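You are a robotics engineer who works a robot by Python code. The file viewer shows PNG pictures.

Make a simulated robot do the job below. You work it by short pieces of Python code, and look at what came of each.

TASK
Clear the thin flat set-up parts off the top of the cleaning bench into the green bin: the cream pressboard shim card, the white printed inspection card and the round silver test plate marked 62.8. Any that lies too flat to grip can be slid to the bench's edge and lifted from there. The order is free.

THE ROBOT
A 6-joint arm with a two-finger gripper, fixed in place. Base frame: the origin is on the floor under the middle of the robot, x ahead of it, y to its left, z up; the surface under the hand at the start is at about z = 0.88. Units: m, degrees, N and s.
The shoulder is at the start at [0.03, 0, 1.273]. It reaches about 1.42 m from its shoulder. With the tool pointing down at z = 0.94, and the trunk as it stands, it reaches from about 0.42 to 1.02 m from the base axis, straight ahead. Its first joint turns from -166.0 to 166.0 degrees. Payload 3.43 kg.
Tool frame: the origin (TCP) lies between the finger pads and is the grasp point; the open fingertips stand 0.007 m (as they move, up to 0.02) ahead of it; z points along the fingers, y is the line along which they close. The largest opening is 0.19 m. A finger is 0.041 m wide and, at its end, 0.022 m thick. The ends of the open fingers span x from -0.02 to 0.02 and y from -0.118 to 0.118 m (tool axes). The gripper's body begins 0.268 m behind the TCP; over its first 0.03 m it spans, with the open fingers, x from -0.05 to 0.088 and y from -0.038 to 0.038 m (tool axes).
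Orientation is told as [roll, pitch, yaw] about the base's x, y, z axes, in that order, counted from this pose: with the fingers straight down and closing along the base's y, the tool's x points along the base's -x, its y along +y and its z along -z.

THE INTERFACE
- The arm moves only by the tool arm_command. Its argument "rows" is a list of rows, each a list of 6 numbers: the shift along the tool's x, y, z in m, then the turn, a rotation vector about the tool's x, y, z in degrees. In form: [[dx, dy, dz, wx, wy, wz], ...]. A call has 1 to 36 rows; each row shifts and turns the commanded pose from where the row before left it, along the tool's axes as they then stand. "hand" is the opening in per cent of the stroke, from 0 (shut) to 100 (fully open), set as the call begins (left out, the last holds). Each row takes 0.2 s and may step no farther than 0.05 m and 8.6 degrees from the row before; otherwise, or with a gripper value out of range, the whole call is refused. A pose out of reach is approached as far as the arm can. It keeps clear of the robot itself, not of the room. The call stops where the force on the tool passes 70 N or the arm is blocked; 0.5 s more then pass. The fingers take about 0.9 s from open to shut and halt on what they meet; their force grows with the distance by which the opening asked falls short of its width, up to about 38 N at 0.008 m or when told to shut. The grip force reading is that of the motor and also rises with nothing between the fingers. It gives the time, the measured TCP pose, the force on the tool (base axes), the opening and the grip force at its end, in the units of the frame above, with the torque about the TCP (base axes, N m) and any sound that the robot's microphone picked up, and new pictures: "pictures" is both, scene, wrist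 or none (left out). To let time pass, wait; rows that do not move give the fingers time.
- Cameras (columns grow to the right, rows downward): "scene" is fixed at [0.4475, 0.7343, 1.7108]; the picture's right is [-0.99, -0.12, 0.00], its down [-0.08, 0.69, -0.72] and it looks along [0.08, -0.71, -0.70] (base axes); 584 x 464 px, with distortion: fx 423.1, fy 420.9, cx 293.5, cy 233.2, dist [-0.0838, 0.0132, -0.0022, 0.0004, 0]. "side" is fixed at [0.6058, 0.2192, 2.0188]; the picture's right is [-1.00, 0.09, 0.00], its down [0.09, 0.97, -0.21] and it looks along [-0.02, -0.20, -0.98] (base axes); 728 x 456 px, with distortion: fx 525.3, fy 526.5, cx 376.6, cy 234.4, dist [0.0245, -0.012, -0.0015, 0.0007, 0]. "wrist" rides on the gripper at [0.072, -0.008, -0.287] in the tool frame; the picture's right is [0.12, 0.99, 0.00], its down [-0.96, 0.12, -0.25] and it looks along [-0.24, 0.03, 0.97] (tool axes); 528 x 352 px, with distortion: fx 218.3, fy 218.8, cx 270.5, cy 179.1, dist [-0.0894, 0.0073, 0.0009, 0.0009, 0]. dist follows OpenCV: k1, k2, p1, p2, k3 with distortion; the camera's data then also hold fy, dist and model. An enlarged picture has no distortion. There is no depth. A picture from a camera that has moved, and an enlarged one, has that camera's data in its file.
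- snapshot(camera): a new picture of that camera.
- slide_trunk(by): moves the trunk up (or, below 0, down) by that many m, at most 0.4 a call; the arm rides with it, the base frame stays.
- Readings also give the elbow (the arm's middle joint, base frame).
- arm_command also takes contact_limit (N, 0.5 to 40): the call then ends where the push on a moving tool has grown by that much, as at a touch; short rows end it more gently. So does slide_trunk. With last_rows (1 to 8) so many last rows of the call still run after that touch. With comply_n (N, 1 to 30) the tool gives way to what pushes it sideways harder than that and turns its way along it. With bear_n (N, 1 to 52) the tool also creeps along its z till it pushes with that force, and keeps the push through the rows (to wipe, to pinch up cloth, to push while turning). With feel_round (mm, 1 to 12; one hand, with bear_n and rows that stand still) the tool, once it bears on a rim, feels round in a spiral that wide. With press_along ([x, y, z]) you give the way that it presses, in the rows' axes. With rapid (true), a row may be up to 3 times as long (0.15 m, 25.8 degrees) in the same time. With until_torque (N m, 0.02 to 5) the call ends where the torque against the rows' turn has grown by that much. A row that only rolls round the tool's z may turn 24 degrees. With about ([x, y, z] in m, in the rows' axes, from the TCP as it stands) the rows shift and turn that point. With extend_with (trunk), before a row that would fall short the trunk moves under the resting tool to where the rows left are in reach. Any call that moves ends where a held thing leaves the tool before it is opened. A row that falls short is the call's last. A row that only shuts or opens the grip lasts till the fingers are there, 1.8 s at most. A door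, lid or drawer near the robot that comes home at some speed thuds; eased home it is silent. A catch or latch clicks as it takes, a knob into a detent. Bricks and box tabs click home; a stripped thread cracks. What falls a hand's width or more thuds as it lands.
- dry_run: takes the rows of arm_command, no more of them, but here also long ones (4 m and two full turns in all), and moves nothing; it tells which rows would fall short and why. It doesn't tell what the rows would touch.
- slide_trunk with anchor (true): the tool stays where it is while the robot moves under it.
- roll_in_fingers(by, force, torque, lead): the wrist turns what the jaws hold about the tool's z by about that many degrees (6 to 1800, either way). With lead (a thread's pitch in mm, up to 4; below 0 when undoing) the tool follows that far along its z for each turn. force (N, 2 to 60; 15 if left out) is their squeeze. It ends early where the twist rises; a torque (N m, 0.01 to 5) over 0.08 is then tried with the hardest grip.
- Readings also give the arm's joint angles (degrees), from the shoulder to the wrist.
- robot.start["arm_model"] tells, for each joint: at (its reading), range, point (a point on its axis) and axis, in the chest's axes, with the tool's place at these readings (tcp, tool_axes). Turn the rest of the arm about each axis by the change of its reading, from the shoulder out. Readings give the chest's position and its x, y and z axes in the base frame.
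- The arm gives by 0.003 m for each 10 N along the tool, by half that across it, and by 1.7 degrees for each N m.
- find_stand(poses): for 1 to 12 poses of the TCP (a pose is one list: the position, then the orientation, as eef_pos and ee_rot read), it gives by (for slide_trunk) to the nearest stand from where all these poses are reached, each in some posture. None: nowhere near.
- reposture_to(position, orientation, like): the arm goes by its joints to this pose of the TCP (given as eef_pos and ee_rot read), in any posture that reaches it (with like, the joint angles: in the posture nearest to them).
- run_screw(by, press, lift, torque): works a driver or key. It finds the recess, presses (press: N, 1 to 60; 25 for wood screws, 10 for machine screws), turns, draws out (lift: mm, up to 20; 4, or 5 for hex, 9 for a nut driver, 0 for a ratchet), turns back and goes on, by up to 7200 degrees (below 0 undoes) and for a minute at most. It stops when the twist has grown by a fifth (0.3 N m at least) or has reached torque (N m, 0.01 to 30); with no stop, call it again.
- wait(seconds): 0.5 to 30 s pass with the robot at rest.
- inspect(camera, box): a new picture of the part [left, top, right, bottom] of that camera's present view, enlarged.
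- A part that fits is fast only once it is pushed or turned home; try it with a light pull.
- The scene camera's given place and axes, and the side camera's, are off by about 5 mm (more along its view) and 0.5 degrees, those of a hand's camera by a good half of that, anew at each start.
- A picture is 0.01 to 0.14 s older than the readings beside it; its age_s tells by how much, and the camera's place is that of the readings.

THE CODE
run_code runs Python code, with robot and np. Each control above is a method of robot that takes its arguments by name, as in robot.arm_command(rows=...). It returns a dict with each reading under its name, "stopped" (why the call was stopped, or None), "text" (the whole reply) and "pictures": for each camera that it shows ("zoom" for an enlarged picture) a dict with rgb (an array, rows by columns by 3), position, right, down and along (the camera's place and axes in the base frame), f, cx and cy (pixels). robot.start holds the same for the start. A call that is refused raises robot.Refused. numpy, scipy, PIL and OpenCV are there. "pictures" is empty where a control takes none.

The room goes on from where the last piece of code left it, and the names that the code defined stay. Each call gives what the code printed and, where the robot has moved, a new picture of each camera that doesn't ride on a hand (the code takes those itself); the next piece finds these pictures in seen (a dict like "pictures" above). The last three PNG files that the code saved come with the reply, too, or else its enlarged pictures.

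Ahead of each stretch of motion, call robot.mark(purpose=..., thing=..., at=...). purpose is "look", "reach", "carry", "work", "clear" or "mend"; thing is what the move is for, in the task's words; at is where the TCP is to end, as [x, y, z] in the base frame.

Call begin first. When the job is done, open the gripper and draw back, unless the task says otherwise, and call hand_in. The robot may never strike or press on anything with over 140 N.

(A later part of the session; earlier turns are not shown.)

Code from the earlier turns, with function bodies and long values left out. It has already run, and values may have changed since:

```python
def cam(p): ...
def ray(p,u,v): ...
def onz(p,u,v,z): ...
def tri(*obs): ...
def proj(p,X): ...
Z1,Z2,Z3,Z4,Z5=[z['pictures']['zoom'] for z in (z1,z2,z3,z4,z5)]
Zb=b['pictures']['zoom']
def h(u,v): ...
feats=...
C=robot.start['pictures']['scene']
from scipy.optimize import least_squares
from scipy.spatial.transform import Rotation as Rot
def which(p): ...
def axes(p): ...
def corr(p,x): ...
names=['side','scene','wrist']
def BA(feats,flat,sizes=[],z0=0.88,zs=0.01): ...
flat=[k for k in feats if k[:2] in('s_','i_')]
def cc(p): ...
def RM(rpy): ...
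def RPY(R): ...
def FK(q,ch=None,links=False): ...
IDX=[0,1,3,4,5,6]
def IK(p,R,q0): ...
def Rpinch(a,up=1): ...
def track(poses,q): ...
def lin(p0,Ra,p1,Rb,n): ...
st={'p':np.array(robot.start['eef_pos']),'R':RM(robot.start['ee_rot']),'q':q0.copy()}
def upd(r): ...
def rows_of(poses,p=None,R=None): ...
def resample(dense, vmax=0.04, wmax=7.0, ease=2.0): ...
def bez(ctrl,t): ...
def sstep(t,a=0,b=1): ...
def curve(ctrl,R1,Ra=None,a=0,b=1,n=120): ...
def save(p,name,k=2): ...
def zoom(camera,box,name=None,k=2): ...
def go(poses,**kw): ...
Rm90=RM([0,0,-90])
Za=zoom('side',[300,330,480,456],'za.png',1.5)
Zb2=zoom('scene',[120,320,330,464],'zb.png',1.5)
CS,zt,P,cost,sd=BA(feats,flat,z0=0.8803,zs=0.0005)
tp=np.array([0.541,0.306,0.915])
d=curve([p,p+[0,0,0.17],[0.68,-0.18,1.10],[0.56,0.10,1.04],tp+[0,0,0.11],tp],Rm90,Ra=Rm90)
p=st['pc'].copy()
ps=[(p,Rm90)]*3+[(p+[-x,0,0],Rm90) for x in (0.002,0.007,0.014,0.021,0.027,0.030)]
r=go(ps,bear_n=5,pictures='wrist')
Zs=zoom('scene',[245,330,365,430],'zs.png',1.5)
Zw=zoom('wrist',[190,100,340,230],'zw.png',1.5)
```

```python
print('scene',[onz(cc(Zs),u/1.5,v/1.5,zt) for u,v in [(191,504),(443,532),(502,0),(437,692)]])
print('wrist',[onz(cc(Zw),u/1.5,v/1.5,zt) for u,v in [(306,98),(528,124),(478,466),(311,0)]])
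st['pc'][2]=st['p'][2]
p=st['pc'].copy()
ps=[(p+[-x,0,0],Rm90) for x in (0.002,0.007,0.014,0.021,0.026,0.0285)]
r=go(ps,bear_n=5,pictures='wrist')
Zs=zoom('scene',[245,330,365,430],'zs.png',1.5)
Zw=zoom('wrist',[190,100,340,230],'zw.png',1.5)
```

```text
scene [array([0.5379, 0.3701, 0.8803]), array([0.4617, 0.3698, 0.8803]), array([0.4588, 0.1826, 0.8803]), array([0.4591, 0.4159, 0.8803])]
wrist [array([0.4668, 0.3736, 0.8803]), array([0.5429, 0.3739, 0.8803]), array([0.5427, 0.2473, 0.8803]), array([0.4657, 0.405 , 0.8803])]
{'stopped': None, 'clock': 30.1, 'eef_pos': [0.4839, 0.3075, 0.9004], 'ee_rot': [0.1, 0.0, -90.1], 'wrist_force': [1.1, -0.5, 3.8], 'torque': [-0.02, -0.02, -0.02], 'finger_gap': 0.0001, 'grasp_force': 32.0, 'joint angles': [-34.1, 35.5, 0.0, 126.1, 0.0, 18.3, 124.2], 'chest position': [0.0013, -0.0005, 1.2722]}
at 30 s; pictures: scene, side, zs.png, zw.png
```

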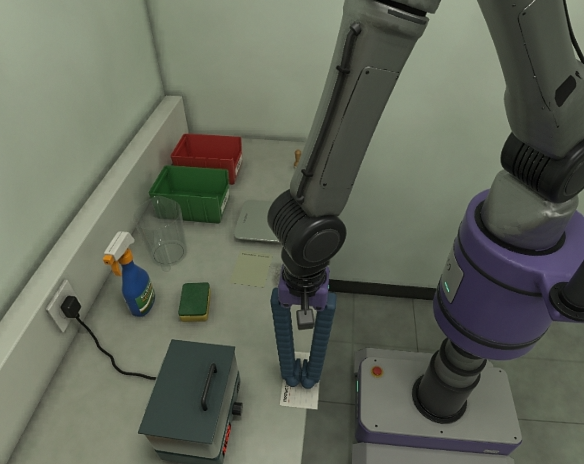

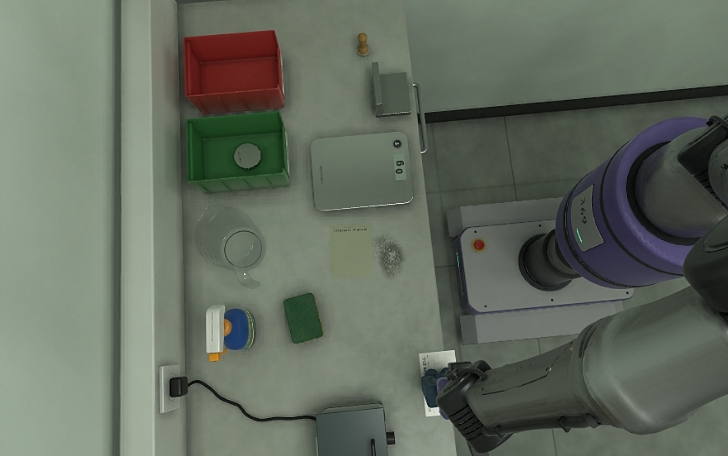

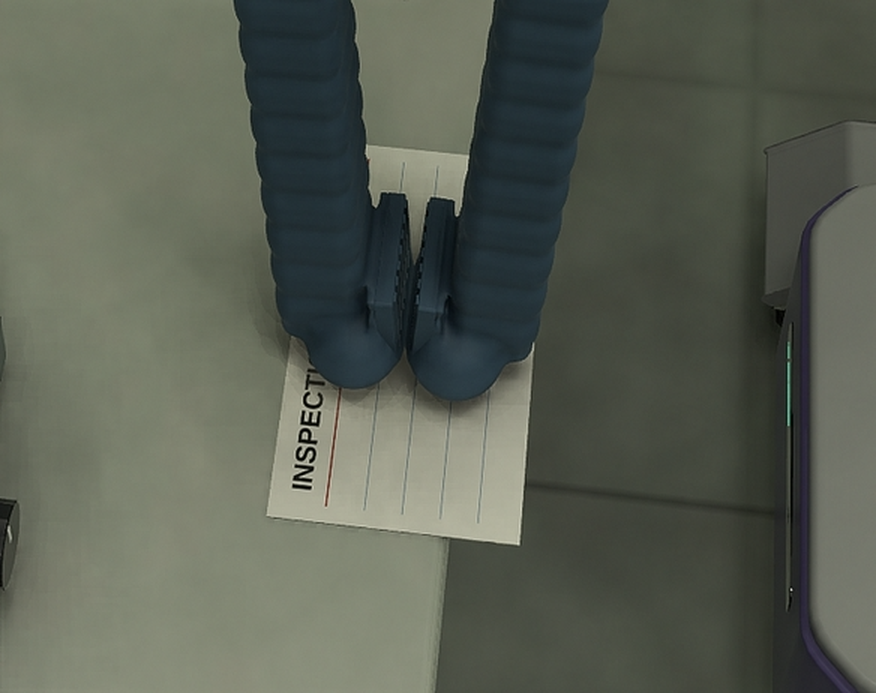

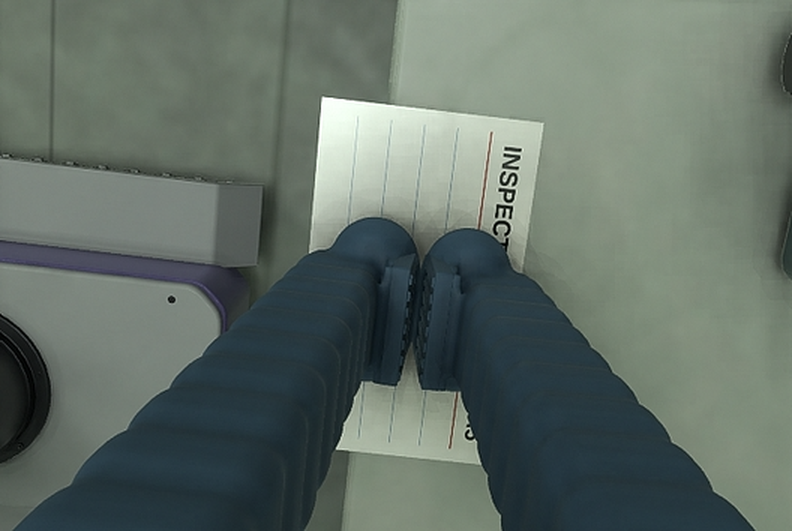

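```python
def tool2base(x): return st['p']+st['R']@np.array(x)
for s in (1,-1):
    Xf=tool2base([0.0095,0.011*s,0.009]);print(Xf,'wrist',proj(cc(Zw),Xf)*1.5,proj(Zw,Xf)*1.5,'scene',proj(cc(Zs),Xf)*1.5)
print('scene',[onz(cc(Zs),u/1.5,v/1.5,zt) for u,v in [(267,516),(520,545),(448,537)]])
print('wrist',[onz(cc(Zw),u/1.5,v/1.5,zt) for u,v in [(322,96),(544,123),(390,104),(350,452)]])
print('wrist raw',[onz(Zw,u/1.5,v/1.5,zt) for u,v in [(322,96),(544,123),(390,104),(350,452)]])
u,v=proj(cc(C),tool2base([0,0,0.0]));Zs2=zoom('scene',[u-30,v-24,u+30,v+24],'zs.png',1.5)
Zw2=zoom('wrist',[230,145,310,205],'zw.png',1.5)
for s in (1,-1):
    Xf=tool2base([0.0095,0.011*s,0.009]);print('wrist',proj(cc(Zw2),Xf)*1.5,'scene',proj(cc(Zs2),Xf)*1.5,Zw2['f'],Zs2['f'])
```

```text
[0.4949 0.317  0.8914] wrist [454.9643 284.9878] [456.4632 287.7645] scene [353.2921 336.3123]
[0.4729 0.317  0.8914] wrist [391.7783 277.4679] [393.5439 280.1981] scene [423.7569 344.2652]
scene [array([0.5146, 0.3711, 0.8803]), array([0.4386, 0.371 , 0.8803]), array([0.4601, 0.3711, 0.8803])]
wrist [array([0.4423, 0.3744, 0.8803]), array([0.5187, 0.3745, 0.8803]), array([0.4656, 0.3746, 0.8803]), array([0.4646, 0.2462, 0.8803])]
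wrist raw [array([0.4414, 0.3755, 0.8803]), array([0.5181, 0.3757, 0.8803]), array([0.4648, 0.3756, 0.8803]), array([0.464 , 0.2469, 0.8803])]
wrist [478.7212 215.4538] scene [360.2887 435.7477] 1285.2 3914.9
wrist [339.215 198.851] scene [508.2123 452.4428] 1285.2 3914.9
at 30 s; pictures: zs.png, zw.png
```

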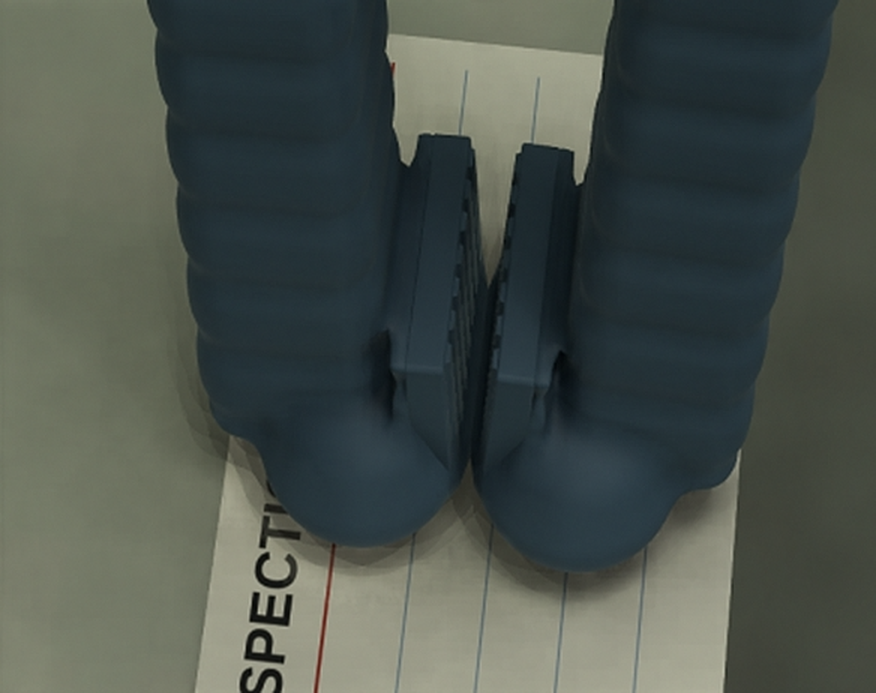

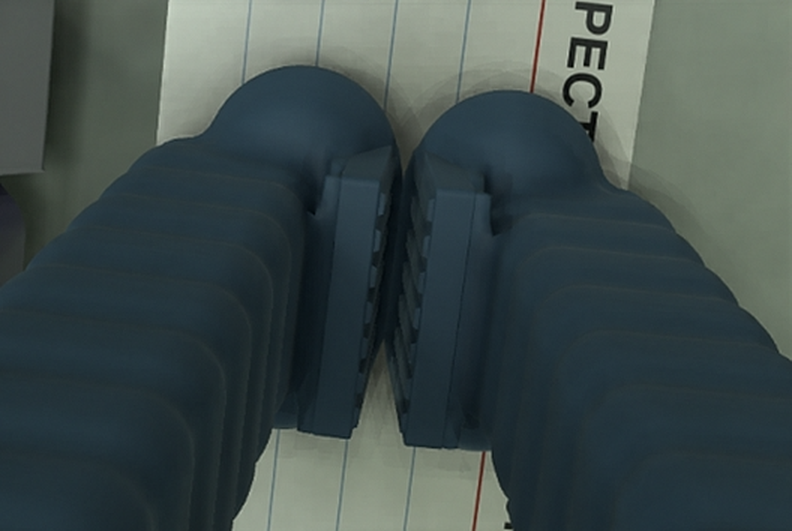

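```python
def k15(u,v): return ((u+.5)/1.5-.5,(v+.5)/1.5-.5)
feats['i2_near']=[(Zs,*k15(520,545)),(Zw,*k15(322,96))]
feats['i2_far']=[(Zs,*k15(267,516)),(Zw,*k15(544,123))]
flat=[k for k in feats if k[0] in 'si']
tips=[(Zw2,k15(307,158),-1,st['p'].copy(),st['R'].copy()),(Zw2,k15(509,183),1,st['p'].copy(),st['R'].copy()),
      (Zs2,k15(577,470),-1,st['p'].copy(),st['R'].copy()),(Zs2,k15(362,445),1,st['p'].copy(),st['R'].copy())]
def BA2():
    keys=list(feats);P0=np.array([tri(*feats[k])[0] for k in keys])
    def res(x):
        cs=dict(zip(names,x[:18].reshape(3,6)));zt=x[18];t=x[19:22];P=dict(zip(keys,x[22:].reshape(-1,3)));r=[]
        for n in names:
            s=0.6 if n=='wrist' else 1
            r+=list(cs[n][:3]/(np.array([.004,.004,.006])*s))+list(cs[n][3:]/(np.radians(.4)*s))
        for k in keys:
            for p,u,v in feats[k]:
                r+=list((proj(corr(p,cs[which(p)]),P[k])-[u,v])/(1.3 if k in flat or k=='plate' else 3))
            if k in flat: r.append((P[k][2]-zt)/0.0003)
        for p,uv,s,pp,RR in tips:
            r+=list((proj(corr(p,cs[which(p)]),pp+RR@(t*[1,s,1]))-uv)/2.5)
        r+=[(zt-0.8803)/0.0005,(t[2]-0.005)/0.002,(t[0]-0.01)/0.005]
        return np.array(r)
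    s=least_squares(res,np.r_[np.zeros(18),0.88,0.01,0.016,0.005,P0.ravel()],x_scale=0.001)
    return dict(zip(names,s.x[:18].reshape(3,6))),s.x[18],s.x[19:22],dict(zip(keys,s.x[22:].reshape(-1,3))),s.cost
CS,zt,tt,P,cost=BA2();print(CS,zt,tt,cost)
for k in P: print(k,P[k])
for p,uv in [(Z2,(441,0)),(Z2,(494,452)),(Z4,(402,0)),(Z4,(360,461)),(Zb,h(320,68)),(Zb,h(820,135)),(Zw,k15(390,104)),(Zw,k15(350,452))]:
    print(which(p),onz(cc(p),*uv,zt))
```

```text
{'side': array([-0.0005, -0.0003,  0.0016, -0.0002, -0.0006,  0.0012]), 'scene': array([-0.0009, -0.0019,  0.0023,  0.0072, -0.0002,  0.0018]), 'wrist': array([ 0.0012,  0.0025,  0.0028, -0.0051, -0.    ,  0.0021])} 0.8803791833198912 [0.0127 0.0158 0.0059] 6.821817125112726
s_far_r [ 0.6866 -0.0493  0.8803]
s_near_r [ 0.596  -0.0456  0.8804]
s_near_l [0.6009 0.0716 0.8804]
s_far_l [0.6913 0.0676 0.8804]
i_far_r [0.5681 0.2425 0.8804]
i_near_r [0.4924 0.2426 0.8804]
i_near_l [0.4924 0.3693 0.8804]
i_far_l [0.5684 0.3691 0.8804]
plate [0.5118 0.1333 0.8914]
bin_far_r [ 0.9626 -0.2829  0.9788]
bin_far_l [ 0.9625 -0.1466  0.9795]
i2_near [0.4438 0.3712 0.8804]
i2_far [0.5198 0.3712 0.8804]
side [0.4659 0.2006 0.8804]
side [0.4663 0.402  0.8804]
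scene [0.4644 0.1834 0.8804]
scene [0.4641 0.4157 0.8804]
wrist [0.4659 0.0543 0.8804]
wrist [0.4665 0.3062 0.8804]
wrist [0.4667 0.3713 0.8804]
wrist [0.4656 0.2432 0.8804]
at 30 s; pictures: none, as the robot has not moved
```

```python
XE=0.4658
st['pc'][2]=st['p'][2]
p=st['pc'].copy()
r=go([(p+[-x,0,0],Rm90) for x in (0.002,0.005,0.0075,0.0085)],bear_n=5,pictures='wrist')
Zs=zoom('scene',[245,330,365,430],'zs.png',1.5)
Zw=zoom('wrist',[190,100,340,230],'zw.png',1.5)
```

```text
{'stopped': None, 'clock': 31.4, 'eef_pos': [0.4736, 0.3071, 0.8993], 'ee_rot': [0.0, 0.1, -90.1], 'wrist_force': [1.7, 0.3, 5.5], 'torque': [-0.01, -0.04, 0.0], 'finger_gap': 0.0001, 'grasp_force': 32.3, 'joint angles': [-34.6, 35.2, 0.0, 127.0, 0.1, 17.6, 124.5], 'chest position': [0.0013, -0.0007, 1.2722]}
at 31 s; pictures: scene, side, zs.png, zw.png
```

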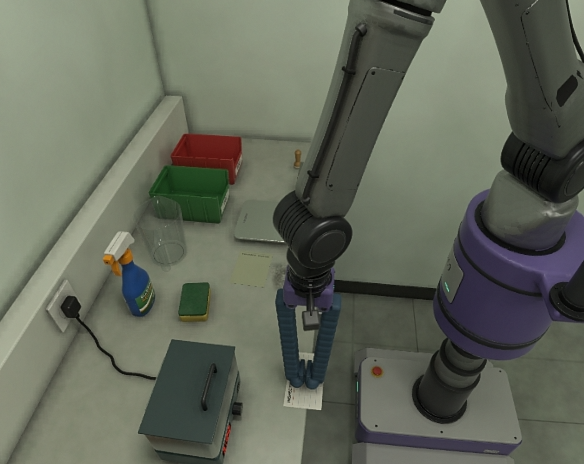

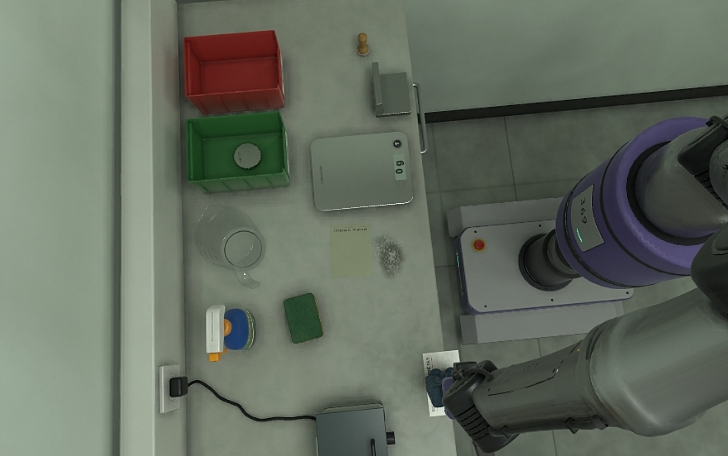

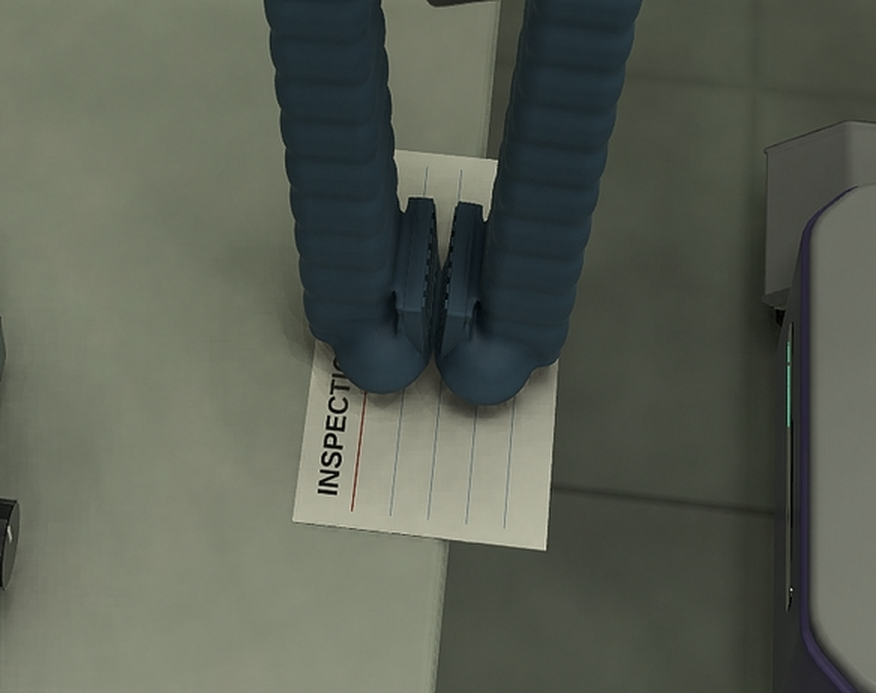

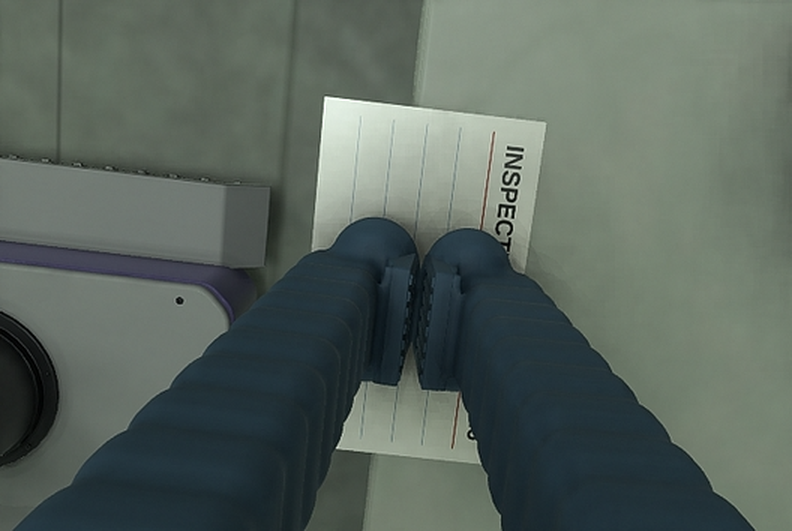

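```python
chest=np.array(st['r']['chest position'])
def jpath(qa,qb,ctrl,Ra,Rb,a=0,b=1,n=160):
    # orientation from a joint-space blend (ends made exact), position on a Bezier
    Ea=Rot.from_matrix(FK(qa)[1].T@Ra).as_rotvec();Eb=Rot.from_matrix(FK(qb)[1].T@Rb).as_rotvec();out=[]
    for t in np.linspace(0,1,n):
        s=sstep(t,a,b);R=FK(qa+(qb-qa)*s)[1]@Rot.from_rotvec(Ea*(1-s)+Eb*s).as_matrix();out.append((bez(ctrl,t),R))
    return out
def report(ps,q):
    Q=track(ps,q)
    for (p,R),qq in zip(ps,Q):
        L=FK(qq,links=True)[2];print(p.round(3),R[:,2].round(2),R[:,1].round(2),qq[IDX].round(0),'wr',L[5].round(2),'r',np.hypot(*L[5][:2]).round(2))
    print('max joint step',np.abs(np.diff(np.vstack([q,Q]),axis=0)).max(0).round(1));return Q
A1=-8
Rp=Rpinch(A1,-1)
pin=np.array([XE-0.0245,0.307,0.8815])
pre=pin-0.045*Rp[:,2]
qb,e=IK(pre,Rp,[-95,88,0,128,-78,82,125]);print(qb,e)
qa=st['q'].copy()
p=st['p'].copy();p[2]+=0.012
print('joint blend TCP',np.array([FK(qa+(qb-qa)*s)[0] for s in np.linspace(0,1,9)]))
d=jpath(qa,qb,[p,p+[0,0,0.07],[0.42,0.33,0.98],[0.37,0.325,0.93],pre+[-0.015,0,0.0],pre],Rm90,Rp,a=0.03,b=0.95)
ps1=resample(d,vmax=0.03,wmax=6,ease=2.5);print(len(ps1))
Q=report(ps1,qa)
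print(robot.dry_run(rows=rows_of([(p,Rm90)]+ps1,st['pc'],st['Rc']))['text'])
```

```text
[-96.858   86.2398   0.     126.8947 -77.4905  81.9017 122.2528] 1.1249843980852545e-06
joint blend TCP [[0.4758 0.3067 0.9032]
 [0.3772 0.275  0.8561]
 [0.3135 0.2197 0.8347]
 [0.2906 0.1623 0.8345]
 [0.3039 0.1236 0.8485]
 [0.3397 0.1187 0.8682]
 [0.3793 0.1531 0.8847]
 [0.4032 0.2225 0.8908]
 [0.3967 0.3133 0.8815]]
34
[0.473 0.307 0.917] [ 0. -0. -1.] [ 1.  0. -0.] [-35.  34. 127.   0.  19. 125.] wr [0.47 0.31 1.33] r 0.56
[0.471 0.308 0.934] [-0.01 -0.01 -1.  ] [ 1.    0.02 -0.01] [-35.  32. 126.  -0.  23. 125.] wr [0.48 0.31 1.35] r 0.57
[0.465 0.31  0.947] [-0.05 -0.06 -1.  ] [ 0.99  0.09 -0.06] [-36.  32. 122.  -2.  30. 123.] wr [0.49 0.34 1.36] r 0.59
[0.459 0.312 0.953] [-0.09 -0.12 -0.99] [ 0.98  0.17 -0.11] [-38.  33. 119.  -4.  36. 121.] wr [0.5  0.36 1.36] r 0.61
[0.455 0.313 0.956] [-0.11 -0.18 -0.98] [ 0.96  0.23 -0.16] [-39.  35. 116.  -6.  41. 120.] wr [0.5  0.39 1.36] r 0.63
[0.45  0.315 0.958] [-0.14 -0.24 -0.96] [ 0.93  0.3  -0.21] [-41.  37. 113.  -7.  46. 118.] wr [0.51 0.41 1.36] r 0.65
[0.446 0.316 0.959] [-0.15 -0.3  -0.94] [ 0.9   0.36 -0.26] [-43.  38. 110.  -9.  50. 116.] wr [0.51 0.44 1.35] r 0.67
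[0.442 0.317 0.959] [-0.15 -0.37 -0.92] [ 0.86  0.41 -0.31] [-45.  40. 108. -11.  54. 115.] wr [0.51 0.47 1.34] r 0.69
[0.438 0.317 0.959] [-0.15 -0.43 -0.89] [ 0.82  0.46 -0.36] [-47.  42. 106. -13.  58. 113.] wr [0.5  0.5  1.33] r 0.7
[0.434 0.318 0.958] [-0.14 -0.49 -0.86] [ 0.77  0.49 -0.41] [-49.  44. 103. -14.  62. 112.] wr [0.49 0.52 1.32] r 0.72
[0.43  0.319 0.957] [-0.12 -0.55 -0.83] [ 0.72  0.53 -0.46] [-51.  46. 102. -16.  65. 110.] wr [0.48 0.55 1.3 ] r 0.73
[0.426 0.319 0.956] [-0.1  -0.61 -0.79] [ 0.66  0.55 -0.51] [-53.  48. 100. -18.  68. 109.] wr [0.47 0.57 1.28] r 0.74
[0.423 0.32  0.955] [-0.06 -0.66 -0.75] [ 0.61  0.57 -0.55] [-55.  50.  99. -20.  70. 107.] wr [0.45 0.59 1.27] r 0.74
[0.419 0.32  0.953] [-0.02 -0.71 -0.71] [ 0.55  0.58 -0.6 ] [-57.  51.  98. -23.  72. 106.] wr [0.43 0.61 1.25] r 0.75
[0.416 0.32  0.951] [ 0.03 -0.75 -0.66] [ 0.49  0.59 -0.64] [-59.  53.  97. -25.  74. 105.] wr [0.4  0.63 1.23] r 0.75
[0.413 0.321 0.949] [ 0.08 -0.78 -0.62] [ 0.43  0.59 -0.68] [-62.  55.  97. -27.  76. 104.] wr [0.38 0.64 1.21] r 0.75
[0.41  0.321 0.946] [ 0.14 -0.81 -0.57] [ 0.38  0.58 -0.72] [-64.  57.  97. -29.  77. 103.] wr [0.35 0.66 1.18] r 0.74
[0.407 0.321 0.943] [ 0.2  -0.83 -0.53] [ 0.33  0.56 -0.76] [-66.  58.  97. -32.  78. 102.] wr [0.32 0.66 1.16] r 0.74
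[0.405 0.321 0.941] [ 0.27 -0.84 -0.48] [ 0.27  0.54 -0.79] [-68.  60.  98. -34.  79. 101.] wr [0.29 0.67 1.14] r 0.73
[0.402 0.321 0.938] [ 0.33 -0.84 -0.43] [ 0.23  0.52 -0.82] [-71.  61.  99. -37.  80. 101.] wr [0.26 0.67 1.12] r 0.72
[0.4   0.321 0.935] [ 0.4  -0.83 -0.39] [ 0.18  0.49 -0.85] [-73.  63. 100. -39.  80. 101.] wr [0.23 0.66 1.1 ] r 0.7
[0.397 0.321 0.931] [ 0.47 -0.81 -0.34] [ 0.14  0.45 -0.88] [-75.  64. 102. -42.  80. 101.] wr [0.2  0.66 1.07] r 0.69
[0.395 0.321 0.928] [ 0.54 -0.79 -0.3 ] [ 0.11  0.42 -0.9 ] [-78.  66. 104. -45.  80. 101.] wr [0.17 0.65 1.05] r 0.67
[0.393 0.32  0.925] [ 0.61 -0.75 -0.26] [ 0.07  0.38 -0.92] [-80.  67. 105. -48.  80. 102.] wr [0.14 0.63 1.03] r 0.65
[0.392 0.32  0.921] [ 0.67 -0.71 -0.22] [ 0.05  0.33 -0.94] [-82.  69. 108. -51.  80. 102.] wr [0.11 0.61 1.01] r 0.62
[0.39  0.319 0.917] [ 0.74 -0.65 -0.18] [ 0.03  0.29 -0.96] [-85.  71. 110. -54.  79. 104.] wr [0.08 0.59 0.99] r 0.6
[0.389 0.319 0.913] [ 0.79 -0.59 -0.14] [ 0.01  0.24 -0.97] [-87.  72. 112. -57.  79. 105.] wr [0.06 0.57 0.97] r 0.57
[0.388 0.318 0.909] [ 0.84 -0.53 -0.11] [-0.    0.2  -0.98] [-89.  74. 115. -60.  79. 107.] wr [0.04 0.54 0.95] r 0.54
[0.387 0.318 0.904] [ 0.89 -0.45 -0.08] [-0.01  0.15 -0.99] [-91.  76. 117. -63.  79. 110.] wr [0.02 0.51 0.94] r 0.51
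[0.387 0.317 0.9  ] [ 0.93 -0.37 -0.05] [-0.01  0.11 -0.99] [-93.  78. 120. -67.  79. 113.] wr [0.   0.47 0.92] r 0.47
[0.387 0.316 0.895] [ 0.96 -0.29 -0.03] [-0.01  0.07 -1.  ] [-95.  81. 123. -70.  80. 116.] wr [-0.01  0.44  0.91] r 0.44
[0.389 0.315 0.889] [ 0.98 -0.2  -0.01] [-0.01  0.03 -1.  ] [-97.  84. 125. -74.  81. 119.] wr [-0.02  0.4   0.89] r 0.4
[0.392 0.314 0.884] [ 0.99 -0.14 -0.  ] [-0.  0. -1.] [-98.  86. 127. -77.  81. 122.] wr [-0.02  0.37  0.88] r 0.37
[0.397 0.313 0.882] [ 0.99 -0.14  0.  ] [-0. -0. -1.] [-97.  86. 127. -77.  82. 122.] wr [-0.01  0.37  0.88] r 0.37
max joint step [2.3 2.8 0.  3.4 3.8 7.  3.6]
every row is in reach
at 31 s; pictures: scene, side
```

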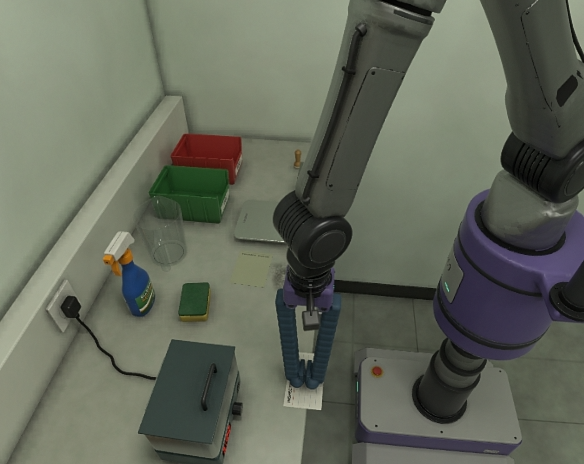

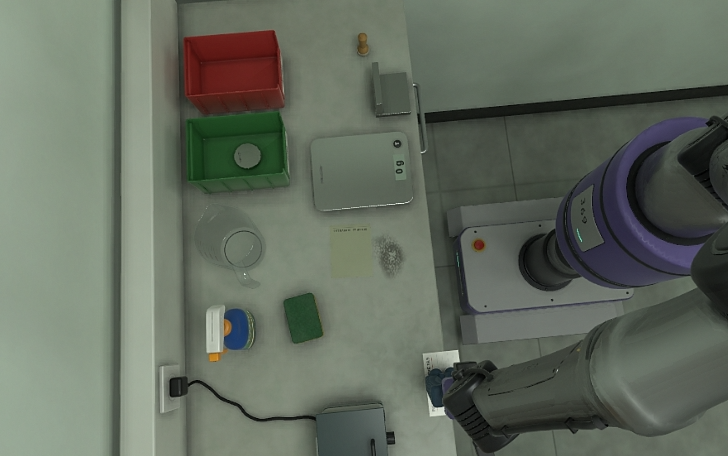

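```python
def tipclear(ps,gap,xc,z=0.8805):
    m=1
    for p,R in ps:
        for sy in(1,-1):
            for sx in(1,-1):
                c=p+R@np.array([0.0127*sx,(gap/2+0.0158)*sy,0.0059])
                m=min(m,np.hypot(max(0,xc-c[0]),max(0,c[2]-z))-0.0158)
    return m
p=st['pc'].copy();p[2]=0.912
d=jpath(qa,qb,[p,p+[0,0,0.07],[0.40,0.33,0.985],[0.355,0.325,0.93],pre+[-0.02,0,0.0],pre],Rm90,Rp,a=0.03,b=0.95)
ps1=resample(d,vmax=0.03,wmax=7,ease=2.5);print(len(ps1),tipclear(ps1[2:],0.048,0.436))
print(robot.dry_run(rows=rows_of([(p,Rm90)]+ps1,st['pc'],st['Rc']))['text'])
robot.mark(purpose='reach',thing='white printed inspection card',at=[float(x) for x in pin])
r=go([(p-[0,0,0.008],Rm90),(p,Rm90)])
Zs=zoom('scene',[245,330,365,430],'zs0.png',1)
```

```text
29 0.015851980862738348
every row is in reach
{'stopped': None, 'clock': 32.1, 'eef_pos': [0.4741, 0.3058, 0.9103], 'ee_rot': [0.0, 0.1, -90.1], 'wrist_force': [-0.2, -0.7, 0.0], 'torque': [0.0, -0.01, -0.03], 'finger_gap': 0.0001, 'grasp_force': 34.4, 'joint angles': [-34.6, 34.1, 0.0, 127.0, 0.3, 18.8, 124.4], 'chest position': [0.0013, -0.0005, 1.2722]}
at 32 s; pictures: scene, side, zs0.png
```

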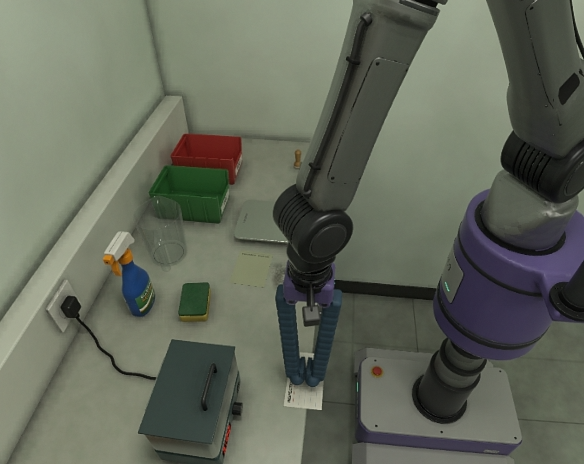

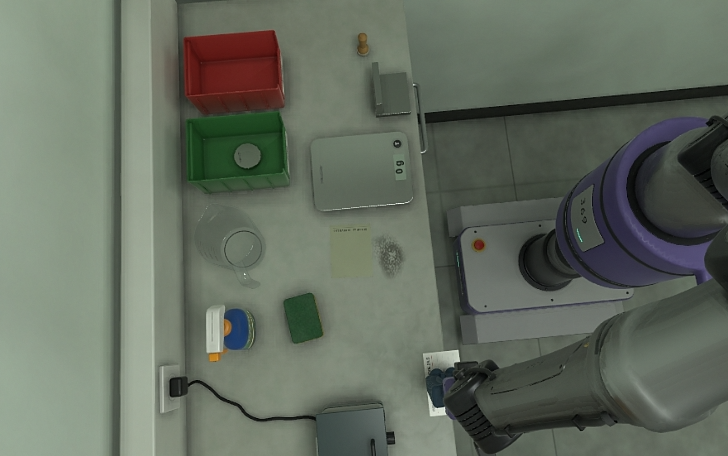

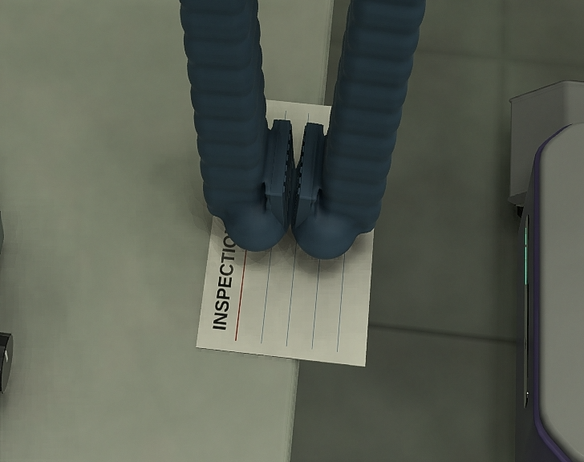

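```python
r=go(ps1,hand=22,pictures='wrist');save(r['pictures']['wrist'],'w.png')
Zs=zoom('scene',[255,330,375,430],'zs.png',1.5)
Zw=zoom('wrist',[215,120,335,220],'zw.png',1.5)
```

```text
{'stopped': None, 'clock': 38.4, 'eef_pos': [0.3949, 0.3111, 0.8796], 'ee_rot': [-90.1, 0.0, 81.7], 'wrist_force': [-0.3, -0.5, -0.6], 'torque': [0.07, -0.05, -0.02], 'finger_gap': 0.0421, 'grasp_force': 0.1, 'joint angles': [-97.0, 86.3, 0.0, 126.9, -77.1, 81.8, 122.2], 'chest position': [0.0004, 0.0012, 1.2709]}
at 38 s; pictures: scene, side, w.png, zs.png, zw.png
```

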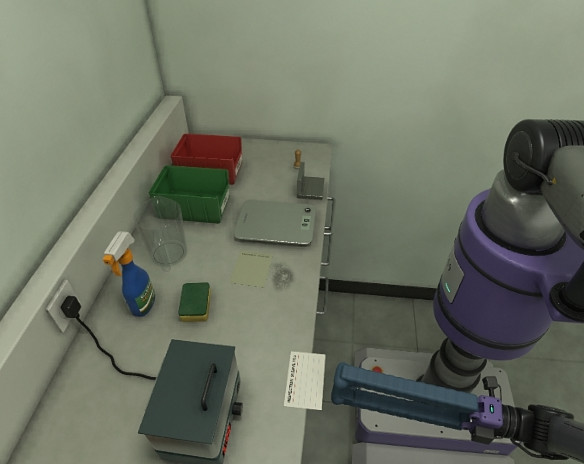

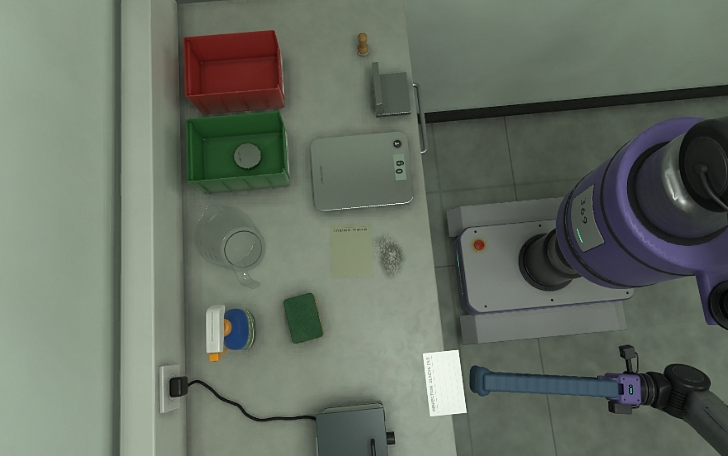

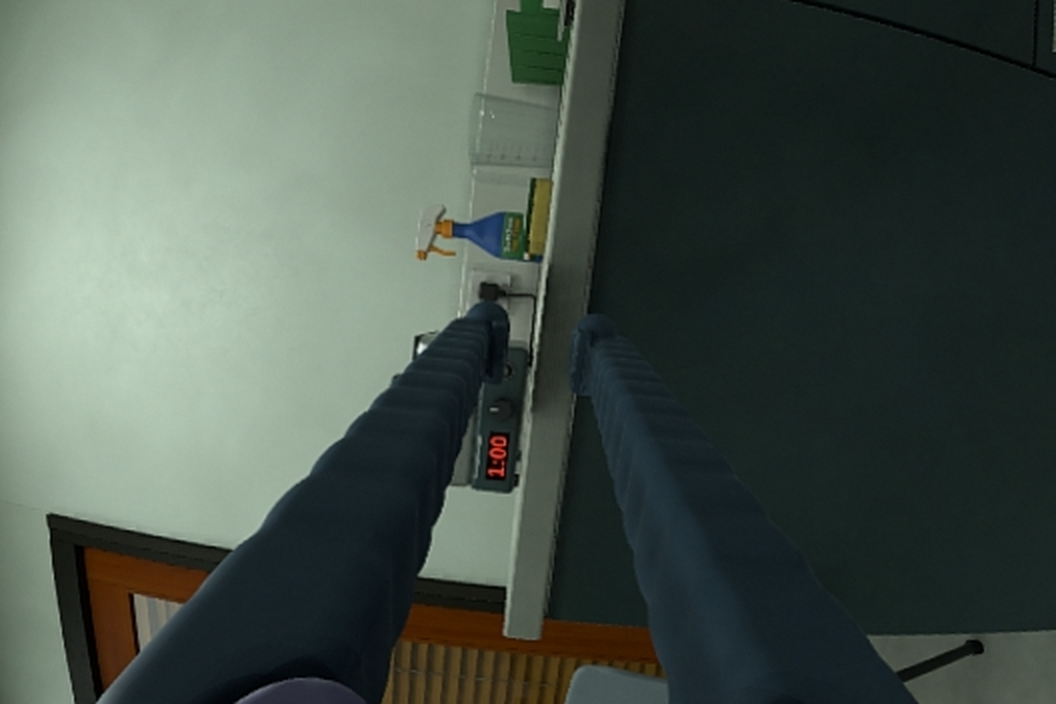

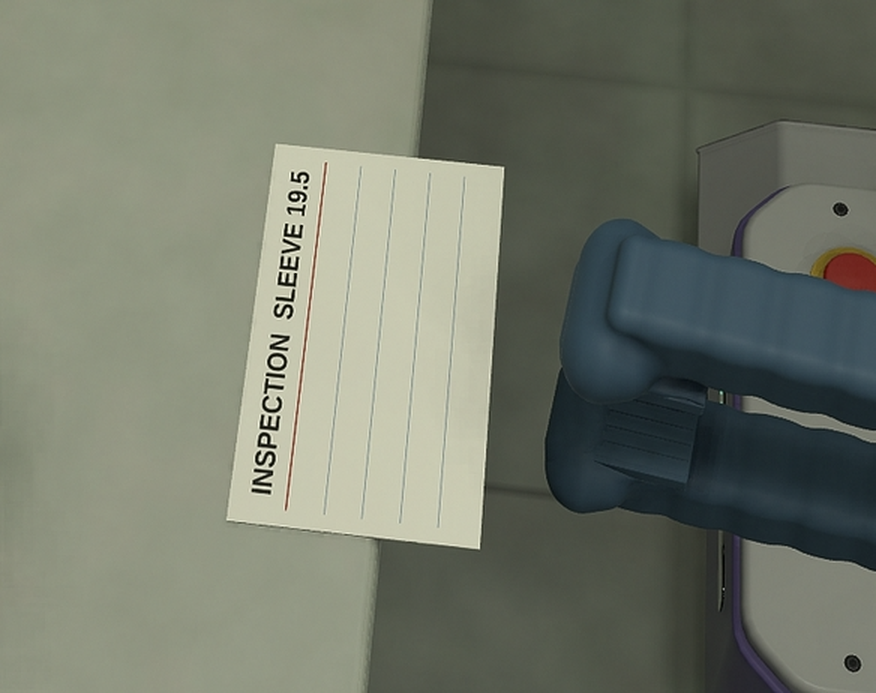

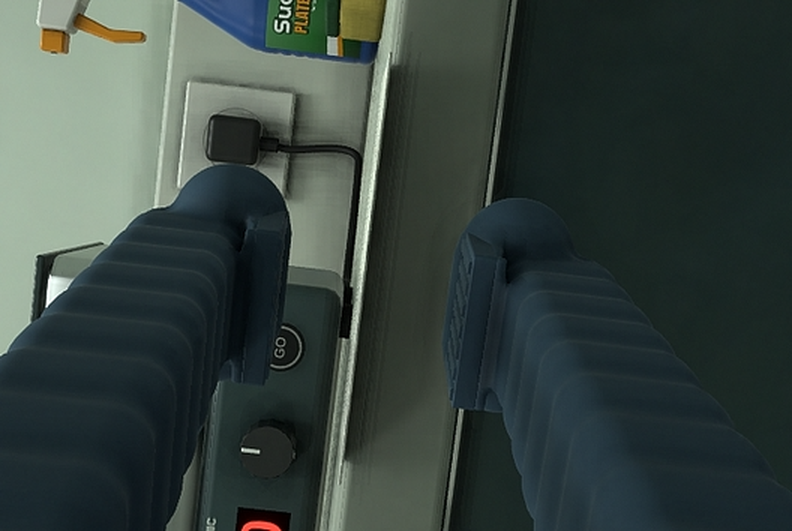

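```python
def onx(p,u,v,x):
    o,d=ray(p,u,v); return o+d*(x-o[0])/d[0]
print('card edge',[onx(cc(Zw),*k15(u,v),0.436) for u,v in [(390,55),(346,460)]])
print('scene',[onz(cc(Zs),*k15(u,v),zt) for u,v in [(275,144),(505,167),(480,549),(226,520),(381,540)]])
err=st['p']-st['pc'];print(err)
tgt=np.array([0.4405,0.3068,0.8812])-err
p=st['pc'].copy()
mid=p+(tgt-p)*np.array([0.72,0.72,1.0])
r=go([(p+(mid-p)*s,Rp) for s in (0.2,0.55,0.85,1)])
r=go([(mid+(tgt-mid)*s,Rp) for s in (0.3,0.6,0.85,1)],contact_limit=2.5,pictures='wrist')
Zs=zoom('scene',[270,345,360,420],'zs.png',1.5)
Zw=zoom('wrist',[215,120,335,220],'zw.png',1.5)
Zt=zoom('side',[400,340,510,425],'zt.png',1.2)
```

```text
card edge [array([0.436 , 0.2462, 0.8813]), array([0.436 , 0.3647, 0.8804])]
scene [array([0.5123, 0.245 , 0.8804]), array([0.4359, 0.2447, 0.8804]), array([0.4356, 0.3715, 0.8804]), array([0.5118, 0.3716, 0.8804]), array([0.4651, 0.3722, 0.8804])]
[-0.0018 -0.0022 -0.0019]
{'stopped': None, 'clock': 39.6, 'eef_pos': [0.4282, 0.3082, 0.8816], 'ee_rot': [-90.0, 0.0, 81.7], 'wrist_force': [-0.7, 0.1, 0.6], 'torque': [-0.04, 0.01, 0.02], 'finger_gap': 0.0421, 'grasp_force': 0.2, 'joint angles': [-92.0, 86.3, 0.0, 127.7, -81.4, 84.2, 123.5], 'chest position': [0.0003, 0.0011, 1.2709]}
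{'stopped': None, 'clock': 40.9, 'eef_pos': [0.4409, 0.3075, 0.8819], 'ee_rot': [-90.0, 0.0, 81.7], 'wrist_force': [0.3, 0.0, -0.3], 'torque': [-0.01, 0.03, -0.03], 'finger_gap': 0.0421, 'grasp_force': 0.0, 'joint angles': [-90.0, 86.3, 0.0, 127.7, -83.0, 85.4, 123.7], 'chest position': [0.0008, 0.0011, 1.2709]}
at 41 s; pictures: scene, side, zs.png, zw.png, zt.png
```

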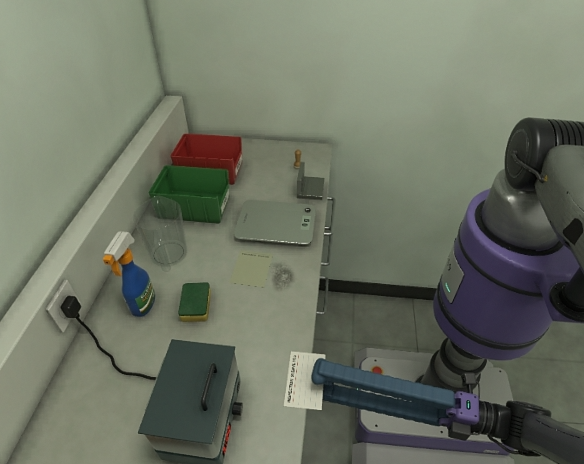

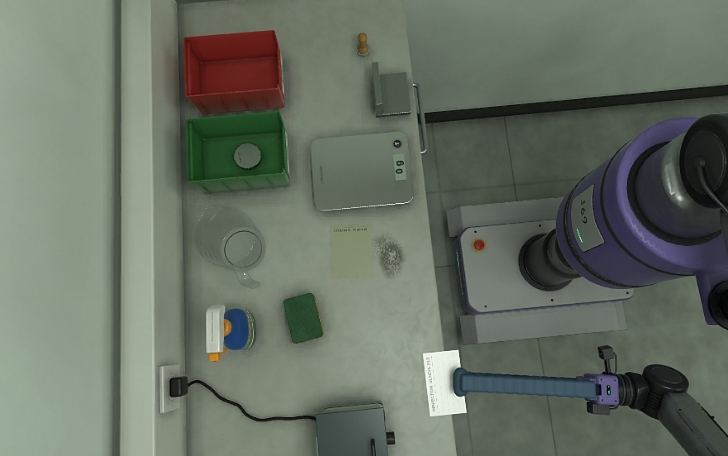

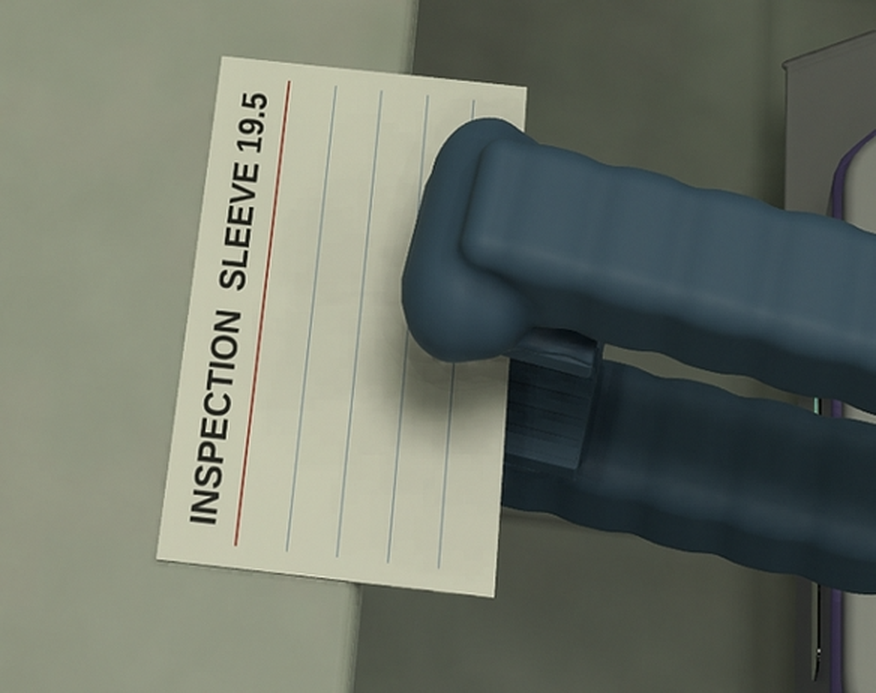

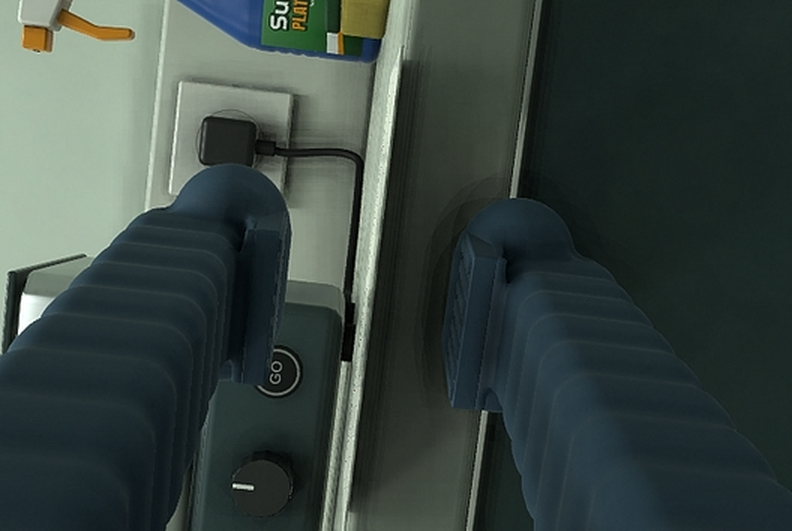

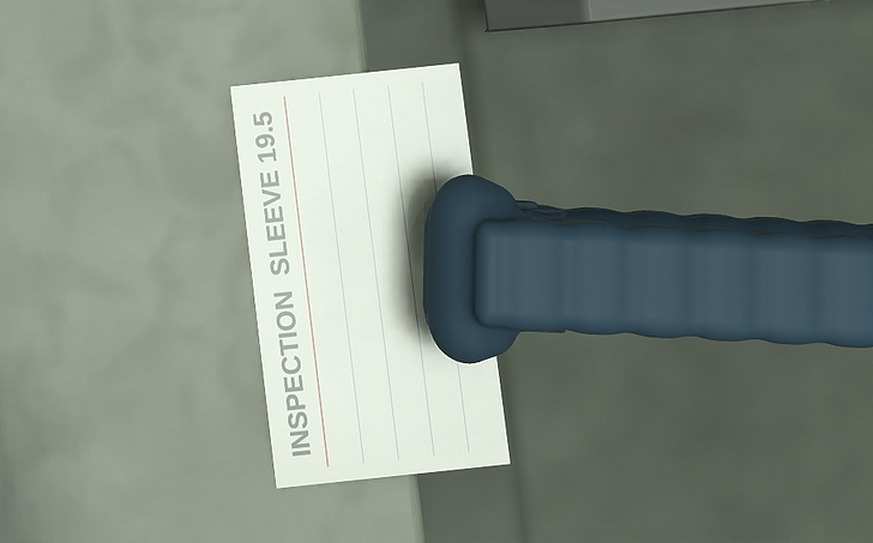

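```python
p=st['pc'].copy()
r=go([(p,Rp)]*3,hand=0,pictures='wrist')
Zw=zoom('wrist',[215,120,335,220],'zw0.png',1.5)
Zs=zoom('scene',[270,345,360,420],'zs0.png',1.5)
```

```text
{'stopped': None, 'clock': 42.0, 'eef_pos': [0.4403, 0.3085, 0.8823], 'ee_rot': [-89.9, 0.0, 82.1], 'wrist_force': [0.1, 0.3, -0.3], 'torque': [0.03, 0.01, 0.0], 'finger_gap': 0.0006, 'grasp_force': 32.5, 'joint angles': [-90.1, 86.4, 0.0, 128.0, -83.3, 85.4, 124.1], 'chest position': [0.0007, 0.0011, 1.2709]}
  ! mean force: [0.14, -0.06, 0.09]
at 42 s; pictures: scene, side, zw0.png, zs0.png
```

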